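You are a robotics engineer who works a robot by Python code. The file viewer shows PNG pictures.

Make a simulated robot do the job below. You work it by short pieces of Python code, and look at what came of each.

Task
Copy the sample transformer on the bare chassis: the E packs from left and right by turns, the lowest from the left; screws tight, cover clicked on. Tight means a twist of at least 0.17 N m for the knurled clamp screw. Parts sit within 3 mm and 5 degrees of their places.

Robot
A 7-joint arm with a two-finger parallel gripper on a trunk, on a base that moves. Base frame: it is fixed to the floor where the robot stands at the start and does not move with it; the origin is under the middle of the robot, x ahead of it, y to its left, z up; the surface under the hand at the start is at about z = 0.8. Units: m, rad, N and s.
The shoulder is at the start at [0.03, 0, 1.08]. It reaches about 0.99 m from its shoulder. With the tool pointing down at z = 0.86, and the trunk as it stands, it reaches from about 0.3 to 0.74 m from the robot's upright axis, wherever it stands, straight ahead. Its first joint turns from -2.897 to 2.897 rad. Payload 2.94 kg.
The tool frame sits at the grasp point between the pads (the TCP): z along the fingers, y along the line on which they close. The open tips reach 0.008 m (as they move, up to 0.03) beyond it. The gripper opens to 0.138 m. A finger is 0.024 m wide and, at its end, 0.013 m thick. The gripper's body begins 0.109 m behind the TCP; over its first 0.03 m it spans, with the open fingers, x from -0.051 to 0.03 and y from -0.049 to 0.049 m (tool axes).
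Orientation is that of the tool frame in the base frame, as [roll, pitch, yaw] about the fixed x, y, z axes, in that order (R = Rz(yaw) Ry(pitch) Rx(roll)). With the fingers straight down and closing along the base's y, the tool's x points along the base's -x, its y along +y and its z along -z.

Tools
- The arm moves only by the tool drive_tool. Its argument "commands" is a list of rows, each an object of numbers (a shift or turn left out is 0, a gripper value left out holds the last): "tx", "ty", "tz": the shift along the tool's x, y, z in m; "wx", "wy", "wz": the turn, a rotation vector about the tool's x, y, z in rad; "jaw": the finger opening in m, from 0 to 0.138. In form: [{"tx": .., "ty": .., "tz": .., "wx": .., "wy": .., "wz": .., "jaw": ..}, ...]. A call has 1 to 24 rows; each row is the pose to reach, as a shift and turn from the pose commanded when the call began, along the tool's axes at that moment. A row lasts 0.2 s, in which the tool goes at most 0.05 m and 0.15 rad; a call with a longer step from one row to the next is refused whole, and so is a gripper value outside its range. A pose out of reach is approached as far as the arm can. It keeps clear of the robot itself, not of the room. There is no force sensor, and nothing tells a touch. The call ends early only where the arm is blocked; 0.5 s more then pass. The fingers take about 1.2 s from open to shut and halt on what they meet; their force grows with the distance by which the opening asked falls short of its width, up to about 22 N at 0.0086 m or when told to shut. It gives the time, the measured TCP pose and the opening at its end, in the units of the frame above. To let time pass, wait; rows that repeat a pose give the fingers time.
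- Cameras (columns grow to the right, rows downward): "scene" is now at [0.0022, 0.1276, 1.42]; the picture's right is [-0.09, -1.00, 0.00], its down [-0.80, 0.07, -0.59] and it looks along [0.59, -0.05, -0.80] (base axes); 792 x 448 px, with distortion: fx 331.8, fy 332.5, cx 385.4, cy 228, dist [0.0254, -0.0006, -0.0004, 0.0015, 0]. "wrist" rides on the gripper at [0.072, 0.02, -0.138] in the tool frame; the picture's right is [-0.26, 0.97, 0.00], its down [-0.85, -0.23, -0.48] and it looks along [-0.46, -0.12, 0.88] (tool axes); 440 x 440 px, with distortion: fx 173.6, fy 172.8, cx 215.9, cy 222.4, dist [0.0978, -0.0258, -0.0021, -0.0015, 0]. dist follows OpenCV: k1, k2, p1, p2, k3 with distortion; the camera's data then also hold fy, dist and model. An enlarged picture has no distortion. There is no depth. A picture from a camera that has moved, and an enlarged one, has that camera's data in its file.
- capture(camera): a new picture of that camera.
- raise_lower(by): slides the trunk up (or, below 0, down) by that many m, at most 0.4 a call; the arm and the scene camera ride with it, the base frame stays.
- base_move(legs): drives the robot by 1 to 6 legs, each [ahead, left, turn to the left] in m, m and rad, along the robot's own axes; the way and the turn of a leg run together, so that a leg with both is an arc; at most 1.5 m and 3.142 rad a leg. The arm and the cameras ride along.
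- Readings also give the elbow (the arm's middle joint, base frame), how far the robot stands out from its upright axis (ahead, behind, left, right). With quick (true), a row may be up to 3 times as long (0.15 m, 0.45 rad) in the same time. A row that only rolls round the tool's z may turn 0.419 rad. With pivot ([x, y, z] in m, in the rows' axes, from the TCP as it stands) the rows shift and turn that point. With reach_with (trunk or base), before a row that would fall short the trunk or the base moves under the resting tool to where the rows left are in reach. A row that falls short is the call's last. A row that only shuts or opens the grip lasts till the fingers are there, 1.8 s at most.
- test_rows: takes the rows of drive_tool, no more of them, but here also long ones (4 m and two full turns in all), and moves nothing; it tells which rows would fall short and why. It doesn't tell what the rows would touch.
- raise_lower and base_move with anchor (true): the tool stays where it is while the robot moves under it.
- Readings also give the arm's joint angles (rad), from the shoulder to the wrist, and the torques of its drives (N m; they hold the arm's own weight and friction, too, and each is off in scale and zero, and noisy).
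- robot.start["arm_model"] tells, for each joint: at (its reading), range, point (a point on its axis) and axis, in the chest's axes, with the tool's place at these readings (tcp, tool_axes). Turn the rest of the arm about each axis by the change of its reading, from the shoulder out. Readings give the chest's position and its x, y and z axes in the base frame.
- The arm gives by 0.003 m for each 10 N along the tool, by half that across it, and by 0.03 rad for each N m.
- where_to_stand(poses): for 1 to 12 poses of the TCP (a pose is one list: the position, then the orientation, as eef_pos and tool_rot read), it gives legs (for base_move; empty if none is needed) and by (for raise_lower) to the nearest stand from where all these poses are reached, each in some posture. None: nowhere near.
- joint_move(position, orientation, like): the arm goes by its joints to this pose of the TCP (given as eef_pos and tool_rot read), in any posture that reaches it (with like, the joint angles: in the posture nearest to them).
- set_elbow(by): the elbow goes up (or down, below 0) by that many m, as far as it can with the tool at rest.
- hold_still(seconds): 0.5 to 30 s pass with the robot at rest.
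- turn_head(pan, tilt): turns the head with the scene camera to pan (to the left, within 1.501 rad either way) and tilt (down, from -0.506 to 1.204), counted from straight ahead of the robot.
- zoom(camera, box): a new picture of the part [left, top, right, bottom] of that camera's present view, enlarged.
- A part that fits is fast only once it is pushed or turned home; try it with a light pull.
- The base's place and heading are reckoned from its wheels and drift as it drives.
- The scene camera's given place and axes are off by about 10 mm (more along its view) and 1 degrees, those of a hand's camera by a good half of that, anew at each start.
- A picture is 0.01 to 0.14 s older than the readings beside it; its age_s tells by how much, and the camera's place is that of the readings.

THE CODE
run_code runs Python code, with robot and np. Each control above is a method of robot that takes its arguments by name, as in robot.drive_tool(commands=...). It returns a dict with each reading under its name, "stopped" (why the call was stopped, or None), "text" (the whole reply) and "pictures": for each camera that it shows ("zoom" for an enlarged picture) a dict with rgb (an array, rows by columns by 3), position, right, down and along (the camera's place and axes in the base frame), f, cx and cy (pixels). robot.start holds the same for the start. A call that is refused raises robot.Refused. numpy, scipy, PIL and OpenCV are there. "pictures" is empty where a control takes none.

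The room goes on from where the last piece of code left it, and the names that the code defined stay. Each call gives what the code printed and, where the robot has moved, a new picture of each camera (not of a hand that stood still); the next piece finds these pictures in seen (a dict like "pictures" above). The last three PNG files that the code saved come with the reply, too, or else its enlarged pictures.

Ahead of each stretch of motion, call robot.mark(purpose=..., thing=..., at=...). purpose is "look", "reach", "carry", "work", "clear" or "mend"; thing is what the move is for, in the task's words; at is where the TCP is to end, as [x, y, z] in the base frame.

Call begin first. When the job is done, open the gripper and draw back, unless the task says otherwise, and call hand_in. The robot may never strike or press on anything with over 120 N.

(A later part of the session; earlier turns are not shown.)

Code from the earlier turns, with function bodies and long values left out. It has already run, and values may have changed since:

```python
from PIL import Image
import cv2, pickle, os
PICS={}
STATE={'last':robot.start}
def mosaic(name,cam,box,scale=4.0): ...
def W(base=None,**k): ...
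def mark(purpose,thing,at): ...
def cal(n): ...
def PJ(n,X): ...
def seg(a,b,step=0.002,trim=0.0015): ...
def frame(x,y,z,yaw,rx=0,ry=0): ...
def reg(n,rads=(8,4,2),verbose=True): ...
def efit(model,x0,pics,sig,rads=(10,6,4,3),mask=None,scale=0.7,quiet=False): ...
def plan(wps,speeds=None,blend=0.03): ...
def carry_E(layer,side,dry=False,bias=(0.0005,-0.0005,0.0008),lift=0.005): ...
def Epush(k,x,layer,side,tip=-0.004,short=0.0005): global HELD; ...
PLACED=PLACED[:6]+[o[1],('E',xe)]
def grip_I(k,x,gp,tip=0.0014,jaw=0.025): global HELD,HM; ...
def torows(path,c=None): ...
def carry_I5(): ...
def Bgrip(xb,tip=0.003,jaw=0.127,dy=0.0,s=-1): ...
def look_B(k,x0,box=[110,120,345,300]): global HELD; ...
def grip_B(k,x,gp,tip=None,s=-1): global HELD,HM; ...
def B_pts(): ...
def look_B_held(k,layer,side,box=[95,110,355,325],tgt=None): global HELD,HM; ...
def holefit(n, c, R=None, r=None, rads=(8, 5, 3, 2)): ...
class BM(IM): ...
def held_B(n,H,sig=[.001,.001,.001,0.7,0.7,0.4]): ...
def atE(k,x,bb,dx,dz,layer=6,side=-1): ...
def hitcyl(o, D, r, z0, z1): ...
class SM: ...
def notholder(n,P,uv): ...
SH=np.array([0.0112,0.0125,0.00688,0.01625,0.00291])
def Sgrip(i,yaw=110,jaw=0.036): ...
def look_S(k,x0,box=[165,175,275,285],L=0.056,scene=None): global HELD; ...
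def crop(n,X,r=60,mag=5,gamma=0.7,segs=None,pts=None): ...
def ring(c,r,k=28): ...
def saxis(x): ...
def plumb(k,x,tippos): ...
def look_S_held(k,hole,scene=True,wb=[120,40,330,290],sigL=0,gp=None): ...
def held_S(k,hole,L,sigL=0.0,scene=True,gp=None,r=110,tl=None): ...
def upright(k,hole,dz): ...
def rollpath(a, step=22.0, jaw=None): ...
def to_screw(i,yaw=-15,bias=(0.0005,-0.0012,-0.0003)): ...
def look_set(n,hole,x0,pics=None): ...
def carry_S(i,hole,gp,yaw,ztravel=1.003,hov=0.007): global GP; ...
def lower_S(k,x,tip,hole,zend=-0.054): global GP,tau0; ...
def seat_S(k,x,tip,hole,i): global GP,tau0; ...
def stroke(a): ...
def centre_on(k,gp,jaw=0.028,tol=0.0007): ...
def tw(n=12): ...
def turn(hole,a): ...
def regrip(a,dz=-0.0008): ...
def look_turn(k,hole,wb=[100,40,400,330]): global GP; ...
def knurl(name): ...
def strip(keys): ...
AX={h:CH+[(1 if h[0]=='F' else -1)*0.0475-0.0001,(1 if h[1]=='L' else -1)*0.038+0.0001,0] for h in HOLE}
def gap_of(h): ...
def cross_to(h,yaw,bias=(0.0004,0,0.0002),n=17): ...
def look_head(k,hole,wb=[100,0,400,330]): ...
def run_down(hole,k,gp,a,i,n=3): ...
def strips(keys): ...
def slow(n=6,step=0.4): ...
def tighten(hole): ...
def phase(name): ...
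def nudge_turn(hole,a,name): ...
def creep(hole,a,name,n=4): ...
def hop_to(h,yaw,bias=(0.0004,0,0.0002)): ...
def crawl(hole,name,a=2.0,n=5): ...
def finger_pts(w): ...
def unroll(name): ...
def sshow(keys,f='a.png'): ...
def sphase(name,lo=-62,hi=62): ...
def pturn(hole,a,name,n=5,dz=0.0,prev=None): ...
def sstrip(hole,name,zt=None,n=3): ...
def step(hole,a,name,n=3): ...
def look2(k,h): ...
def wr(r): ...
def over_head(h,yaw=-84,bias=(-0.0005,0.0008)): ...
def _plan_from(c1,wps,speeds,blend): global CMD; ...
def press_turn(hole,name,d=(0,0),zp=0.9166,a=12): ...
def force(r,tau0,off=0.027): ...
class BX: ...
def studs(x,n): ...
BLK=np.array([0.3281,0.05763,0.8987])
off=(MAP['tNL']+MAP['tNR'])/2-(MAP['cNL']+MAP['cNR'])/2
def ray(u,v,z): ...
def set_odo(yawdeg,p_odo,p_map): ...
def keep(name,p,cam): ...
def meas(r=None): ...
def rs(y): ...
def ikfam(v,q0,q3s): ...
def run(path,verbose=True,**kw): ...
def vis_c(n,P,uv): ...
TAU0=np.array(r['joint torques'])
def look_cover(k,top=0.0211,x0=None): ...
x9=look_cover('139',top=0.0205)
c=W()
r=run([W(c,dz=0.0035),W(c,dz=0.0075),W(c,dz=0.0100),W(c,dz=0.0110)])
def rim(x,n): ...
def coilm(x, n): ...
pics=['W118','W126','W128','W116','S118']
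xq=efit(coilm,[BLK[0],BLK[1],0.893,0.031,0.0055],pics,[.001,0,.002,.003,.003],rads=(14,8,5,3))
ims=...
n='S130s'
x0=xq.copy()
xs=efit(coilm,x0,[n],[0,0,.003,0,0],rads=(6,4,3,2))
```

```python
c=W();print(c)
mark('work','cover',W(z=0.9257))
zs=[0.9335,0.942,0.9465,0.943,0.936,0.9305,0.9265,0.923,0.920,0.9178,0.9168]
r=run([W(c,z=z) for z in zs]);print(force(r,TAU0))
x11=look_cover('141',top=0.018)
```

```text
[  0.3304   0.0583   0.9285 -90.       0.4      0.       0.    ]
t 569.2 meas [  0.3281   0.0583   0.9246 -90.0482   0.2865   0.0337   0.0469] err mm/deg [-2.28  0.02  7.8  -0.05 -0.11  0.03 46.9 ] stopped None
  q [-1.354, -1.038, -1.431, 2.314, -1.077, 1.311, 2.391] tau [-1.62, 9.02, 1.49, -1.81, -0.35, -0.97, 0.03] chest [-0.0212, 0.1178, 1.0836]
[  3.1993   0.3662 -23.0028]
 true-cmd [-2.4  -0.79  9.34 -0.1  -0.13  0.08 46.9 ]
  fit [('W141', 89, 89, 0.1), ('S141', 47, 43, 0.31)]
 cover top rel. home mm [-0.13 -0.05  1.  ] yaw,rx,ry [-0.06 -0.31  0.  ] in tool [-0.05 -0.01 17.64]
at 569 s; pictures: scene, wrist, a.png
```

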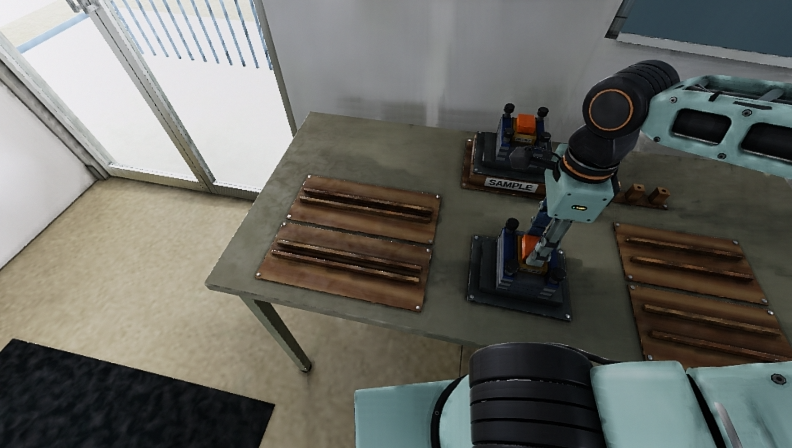

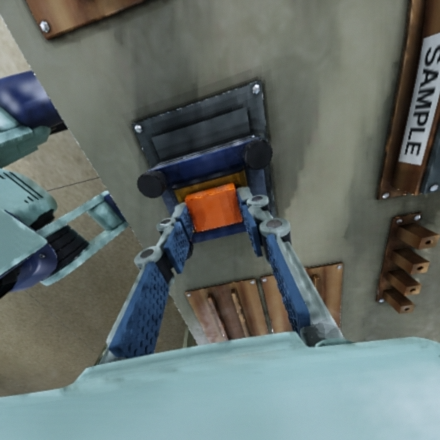

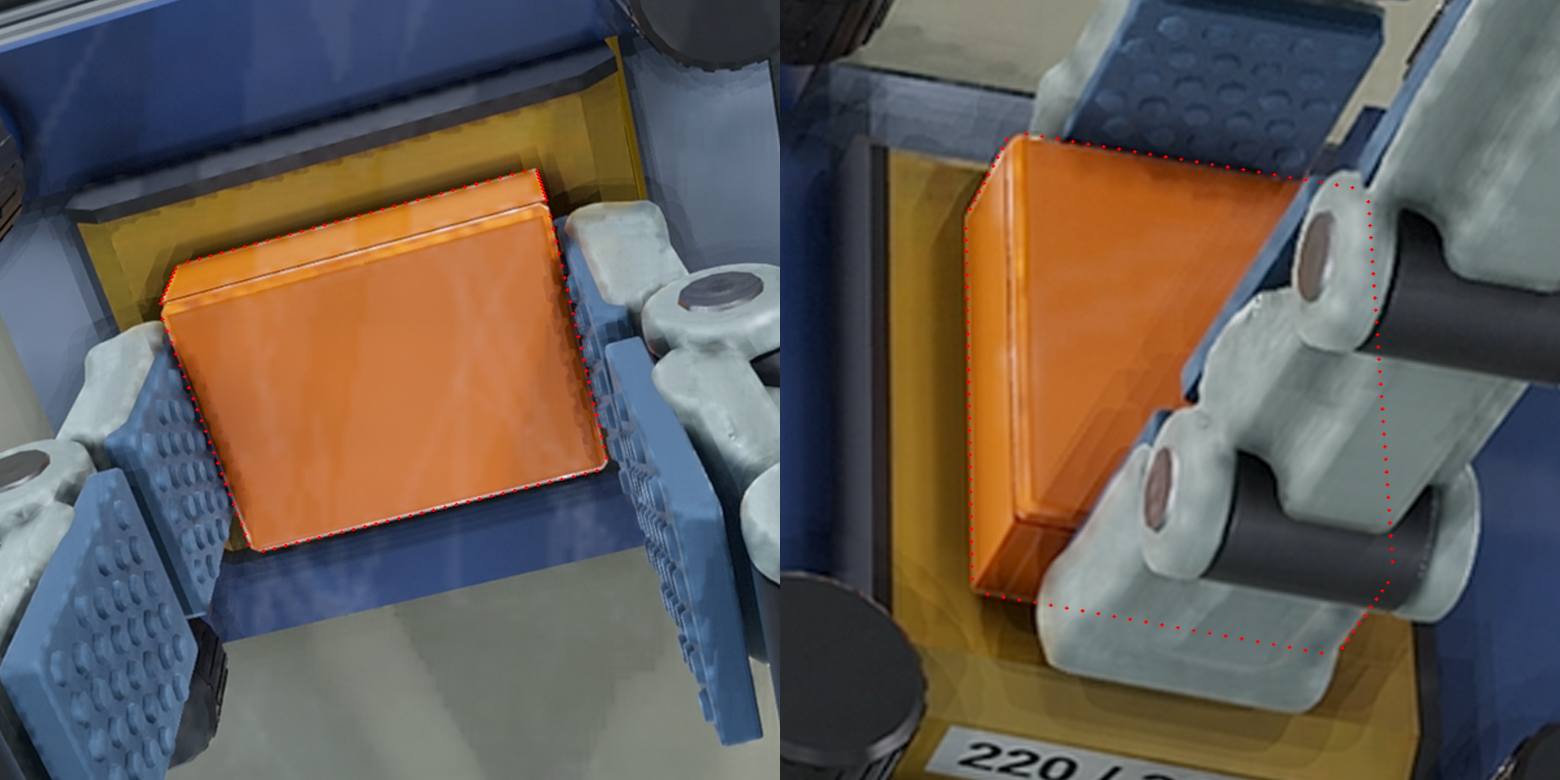

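```python
c=W();mark('work','cover',W(dz=0.0085))
r=run([W(c,dz=0.003),W(c,dz=0.006),W(c,dz=0.0078),W(c,dz=0.0085)]);print(force(r,TAU0))
x12=look_cover('142',top=0.0177)
```

```text
t 570.2 meas [  0.3281   0.0579   0.9247 -90.0482   0.3438   0.0337   0.0469] err mm/deg [-2.27 -0.38 -0.6  -0.05 -0.06  0.03 46.9 ] stopped None
  q [-1.346, -1.035, -1.426, 2.316, -1.072, 1.309, 2.386] tau [0.37, 11.64, 7.87, -5.54, -0.31, 0.37, 0.02] chest [-0.0204, 0.1187, 1.0835]
[-0.8201 -1.7857  4.2373]
 true-cmd [-2.38 -1.02  0.84 -0.07 -0.    0.14 46.9 ]
  fit [('W142', 89, 89, 0.12), ('S142', 47, 46, 0.41)]
 cover top rel. home mm [-0.1  -0.2   1.12] yaw,rx,ry [ 0.02 -0.35 -0.01] in tool [-0.    0.02 17.52]
at 570 s; pictures: scene, wrist, a.png
```

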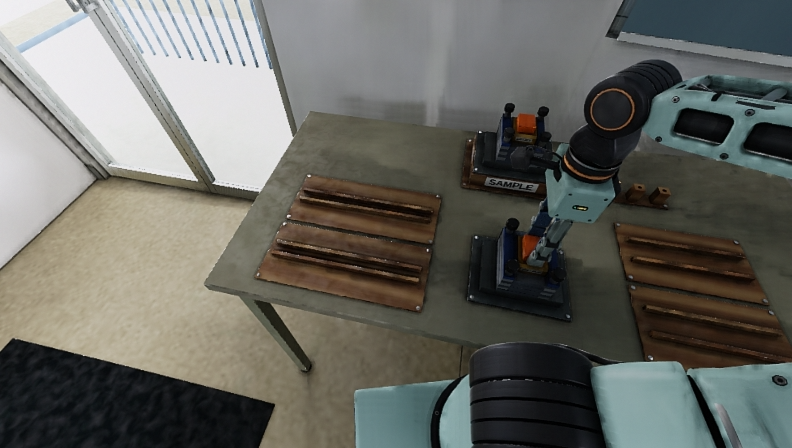

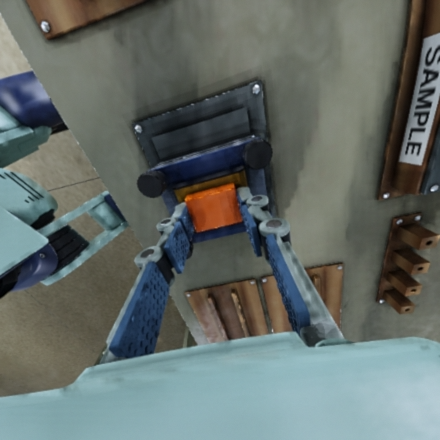

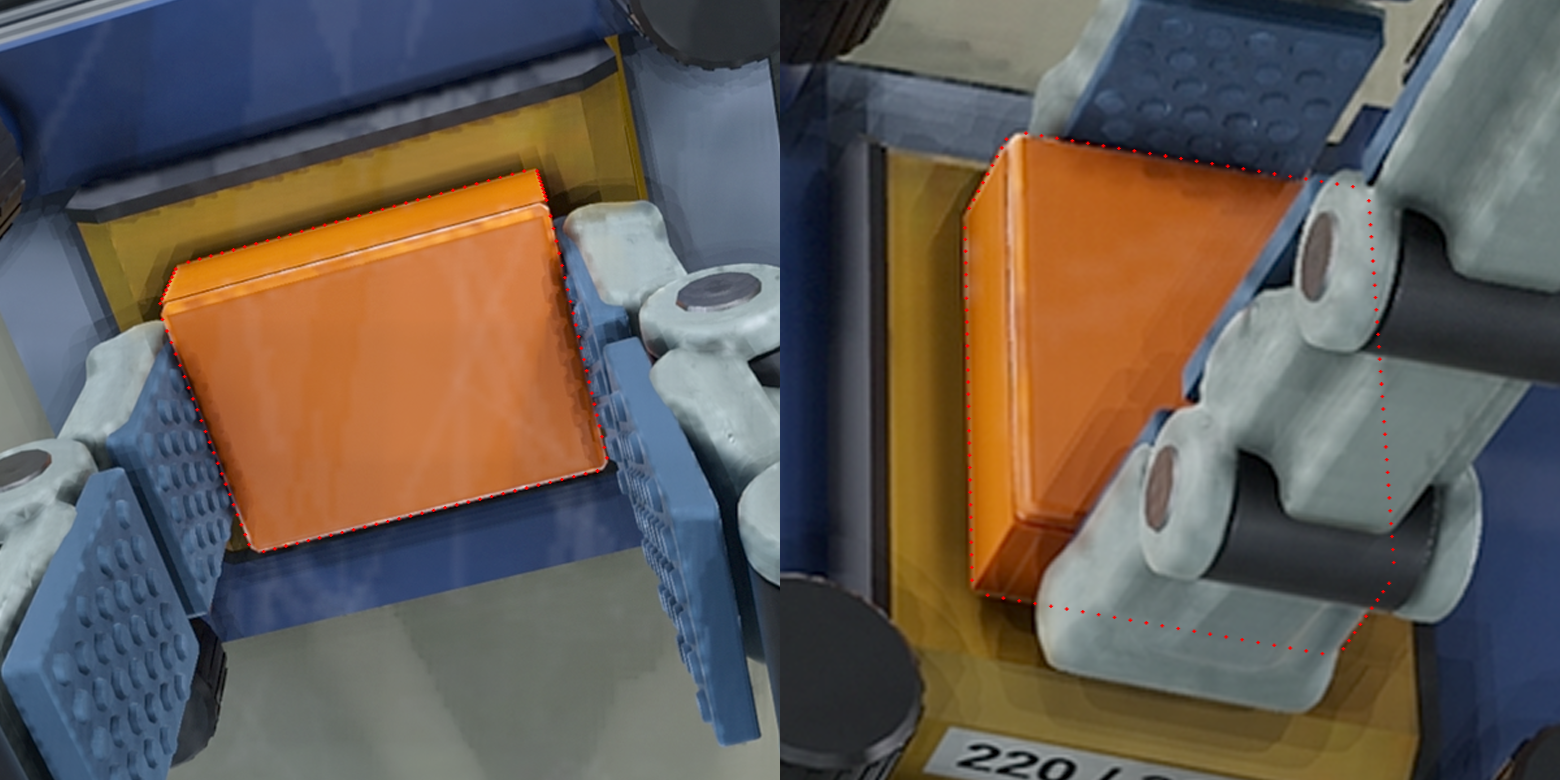

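```python
c=W();r=run([W(c,dz=0.0005),W(c,dz=0.001)]);print(force(r,TAU0))
x13=look_cover('143',top=0.0177)
```

```text
t 570.7 meas [  0.3281   0.0581   0.9246 -90.0482   0.3438   0.0337   0.0469] err mm/deg [-2.27 -0.18 -1.7  -0.05 -0.06  0.03 46.9 ] stopped None
  q [-1.347, -1.035, -1.428, 2.318, -1.072, 1.307, 2.386] tau [-0.25, 12.27, 7.71, -5.58, -0.17, 0.29, 0.06] chest [-0.0204, 0.1186, 1.0837]
[-0.7334 -1.2935  4.3009]
 true-cmd [-2.39 -0.97 -0.2  -0.07 -0.03  0.12 46.9 ]
  fit [('W143', 88, 88, 0.11), ('S143', 47, 46, 0.32)]
 cover top rel. home mm [-0.11 -0.18  1.05] yaw,rx,ry [-0.02 -0.36  0.02] in tool [-0.03  0.02 17.55]
at 571 s; pictures: scene, wrist, a.png
```

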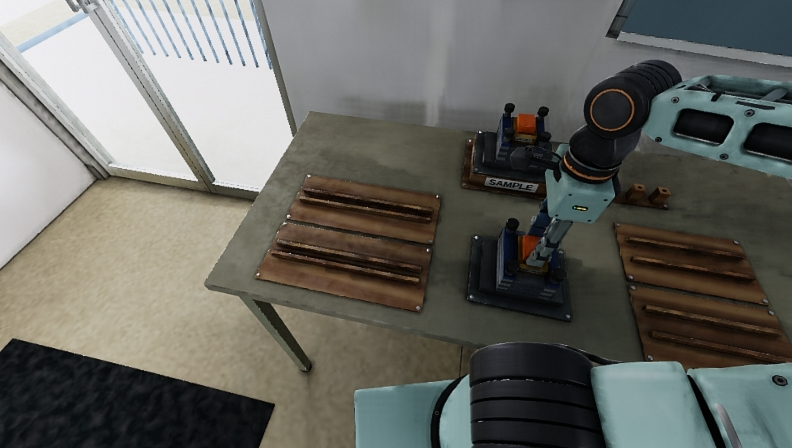

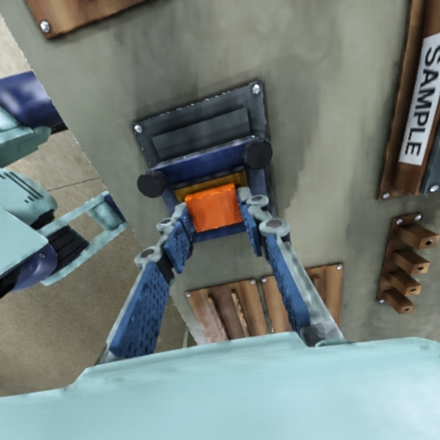

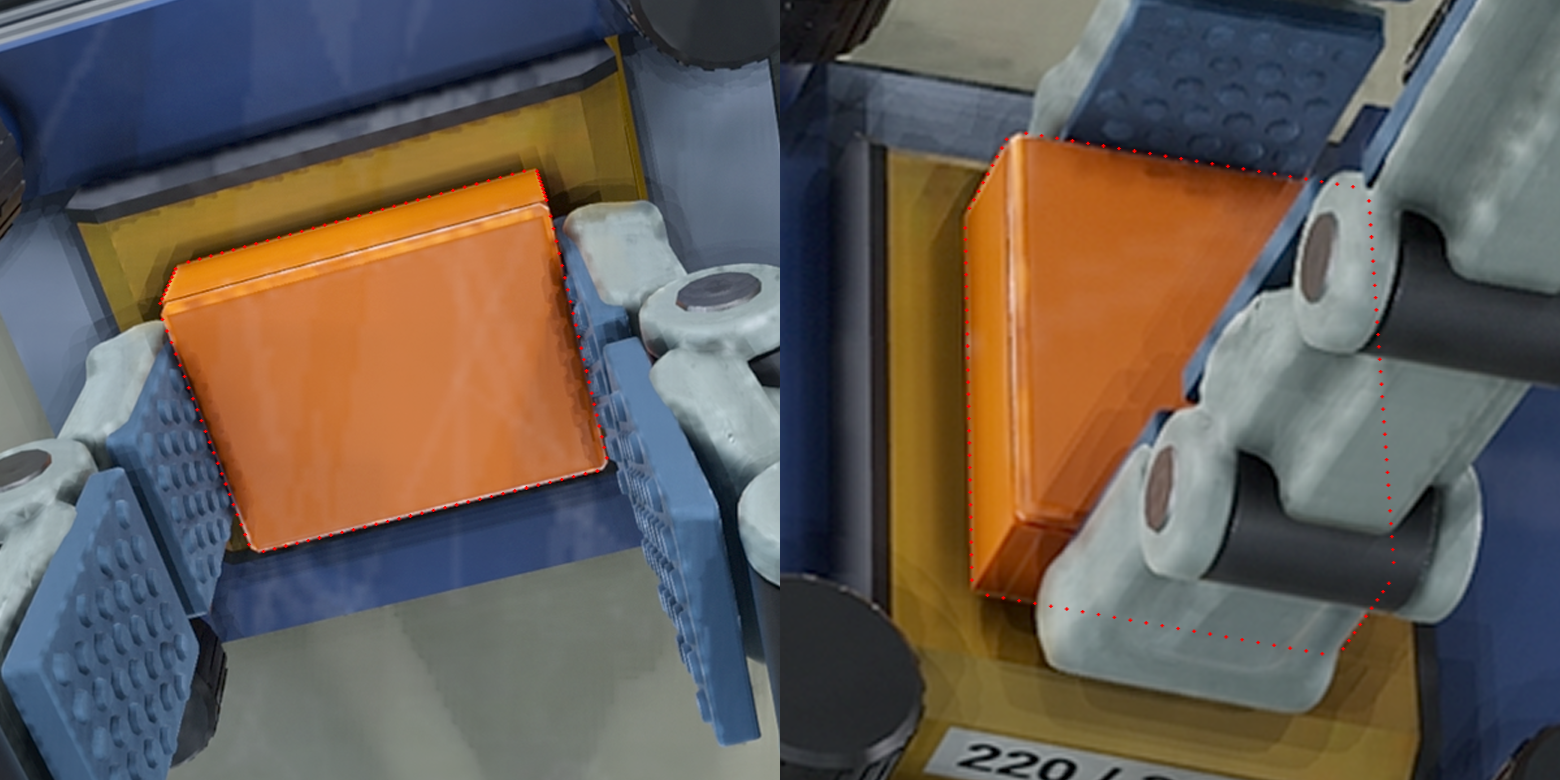

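```python
c=W();g=W(c,z=1.03,dx=0.0,dy=-0.10,jaw=0.066)
mark('clear','cover',g)
run([W(c,dz=-0.002,jaw=0.055),W(c,dz=-0.002,jaw=0.066),W(c,dz=-0.002,jaw=0.066)],verbose=False);print(STATE['last']['gripper_width'])
assert STATE['last']['gripper_width']>0.058
p=plan([W(z=1.0),g],[0.025,0.04],[0.03]);print(robot.test_rows(commands=torows(p))['text'])
r=run(p)
n='W144';mosaic(n,'wrist',[60,0,400,300],6);reg(n);s='S144';mosaic(s,'scene',[440,90,600,325],6);reg(s)
m=BX();x14=efit(m,x13,[n,s],[.002,.002,0.002,1,0,0,0,1,1],rads=(8,4,3,2),mask=vis_c);print(' cover top rel. home mm',np.round((x14[:3]-[BLK[0],BLK[1],0.9075])*1e3,2),'yaw,rx,ry',np.round(x14[[3,7,8]],2))
Image.fromarray(PICS[s]['rgb']).save('a.png');Image.fromarray(crop(n,x14[:3]-[0,0,0.02],r=400,mag=1.3,segs=m(x14,n))).save('b.png')
```

```text
0.0657
every row is in reach
t 573.5 meas [  0.33    -0.0427   1.0292 -89.9339   0.573   -0.0333   0.0657] err mm/deg [-0.37 -1.07 -0.8   0.07  0.17 -0.03 -0.3 ] stopped None
  q [-1.143, -1.065, -1.222, 2.054, -0.956, 1.606, 2.051] tau [-0.13, 12.75, 7.63, -5.2, 0.0, 0.11, 0.02] chest [-0.0206, 0.1184, 1.0837]
 reg W144 [-1.28 -0.78 -0.4   0.16  2.36 -1.25] edges 163 / 175 bolts ['cFL', 'cFR', 'cNL', 'cNR', 'sNR', 'tNR', 'i1', 'i3', 'i4', 'i5', 'i6', 'i7', 'k1', 'k2', 'k3'] [-0.6 -1.  -0.4  0.  -0.3 -0.4  0.3  0.2 -0.   0.2 -0.9  0.6 -0.1  0.3 -0.2 -0.3  0.4  0.3  0.1 -0.2  0.7 -0.   0.2 -0.2 -0.6  0.8 -0.4 -0.2  0.5
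  0.3]
 reg S144 [ 0.16 -0.34 -0.15  0.07  0.65 -0.14] edges 193 / 201 bolts ['cFL', 'cFR', 'cNL', 'cNR', 'sNL', 'sNR', 'sFL', 'tNR', 'k1', 'k2'] [-0.4  0.1 -0.1  0.4 -0.2  0.1 -0.   0.6  0.4  0.1 -0.2  0.5 -0.1 -0.3 -0.5  1.1  0.  -0.4  0.4 -0.3]
  fit [('W144', 121, 121, 0.18), ('S144', 122, 120, 0.09)]
 cover top rel. home mm [-0.11 -0.24  0.75] yaw,rx,ry [ 0.05 -0.21  0.17]
at 574 s; pictures: scene, wrist, a.png, b.png
```

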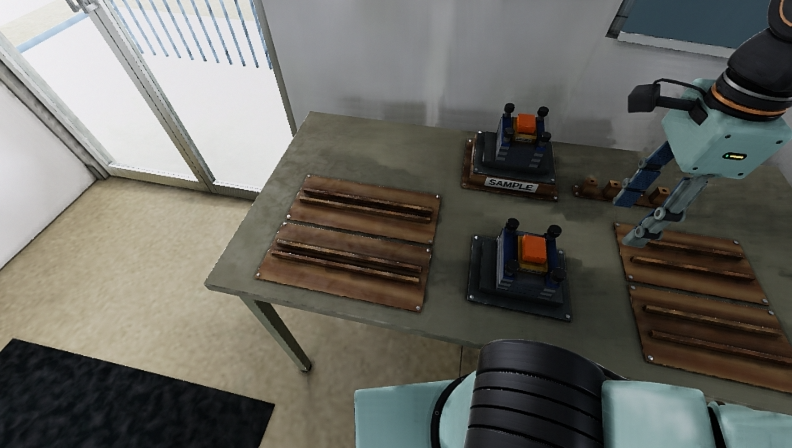

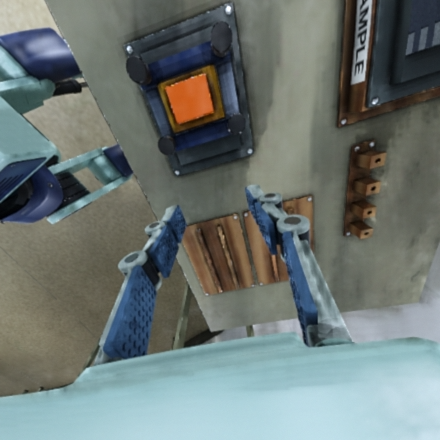

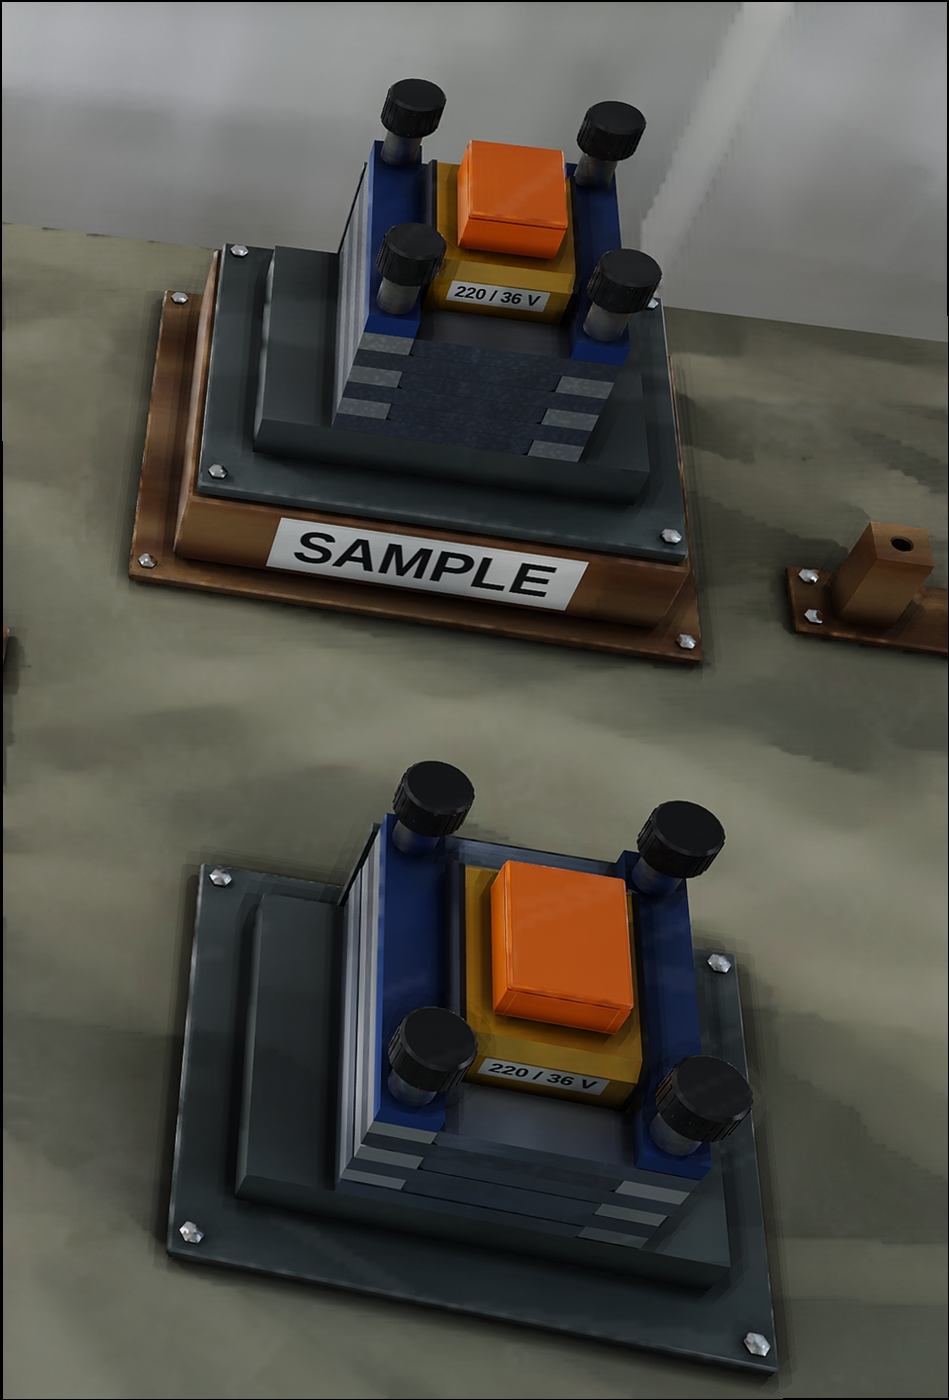

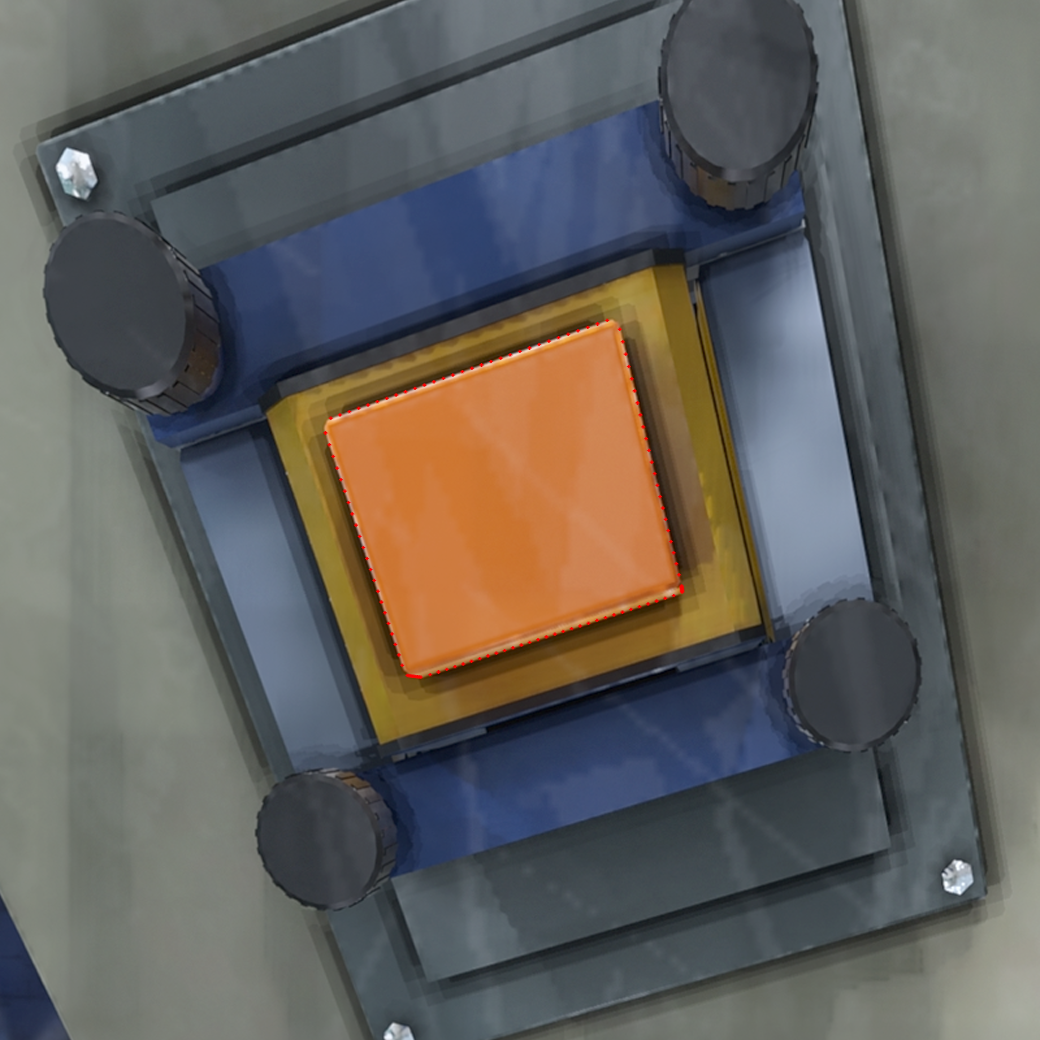

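```python
for h in('NL','NR','FL','FR'):
    mm=SM();xx=efit(mm,np.array([*AX[h][:2],0.9097,0,0,*SH,0.0]),['W144','S144'],[.002,.002,.002,0,0,0,0,0,0,0,0],rads=(8,5,3,2),mask=vis_c,quiet=True);print(h,np.round((xx[:3]-[*AX[h][:2],0.9097])*1e3,2))
mosaic('S145','scene',[190,80,792,400],2.5);Image.fromarray(PICS['S145']['rgb']).save('a.png')
r=robot.zoom(camera='scene',box=[490,262,570,307]);a=Image.fromarray(r['pictures']['zoom']['rgb']);a.resize((1400,int(1400*a.size[1]/a.size[0])),Image.LANCZOS).save('b.png')
```

```text
NL [ 0.22  0.06 -0.17]
NR [ 0.04  0.13 -0.1 ]
FL [ 0.2  -0.06 -0.46]
FR [ 0.32 -0.09 -0.63]
at 574 s; pictures: a.png, b.png
```

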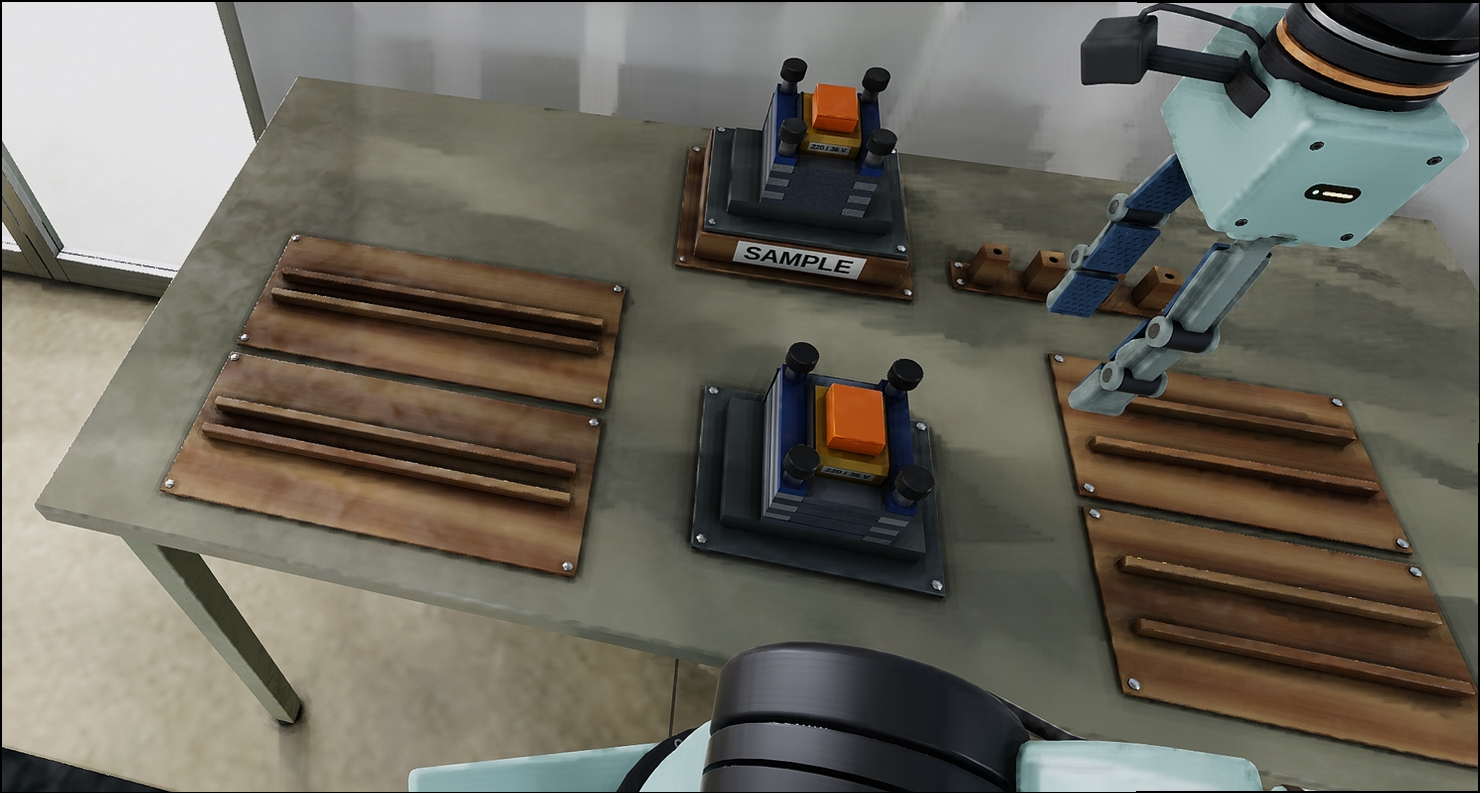

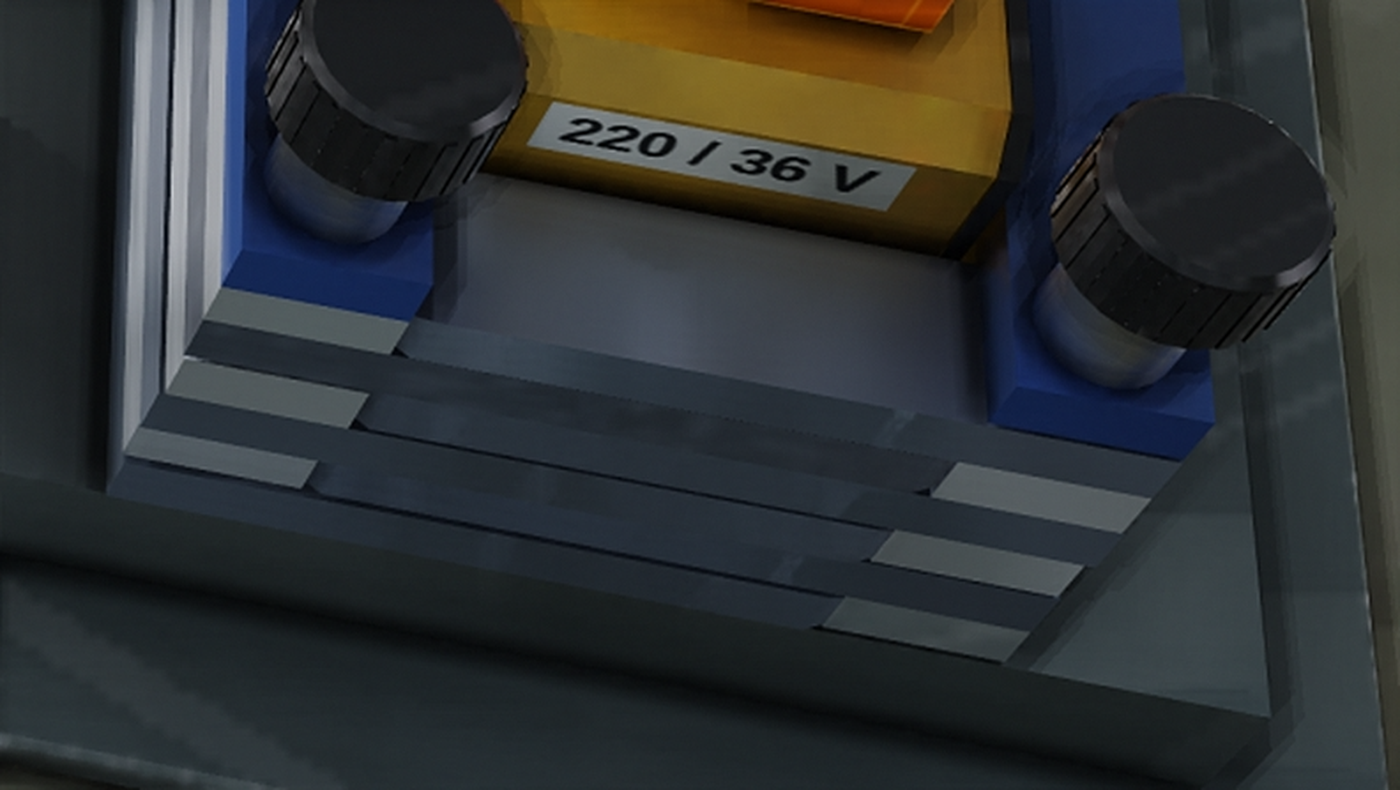

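Request:
hand_in()

```text
Handed in.
```

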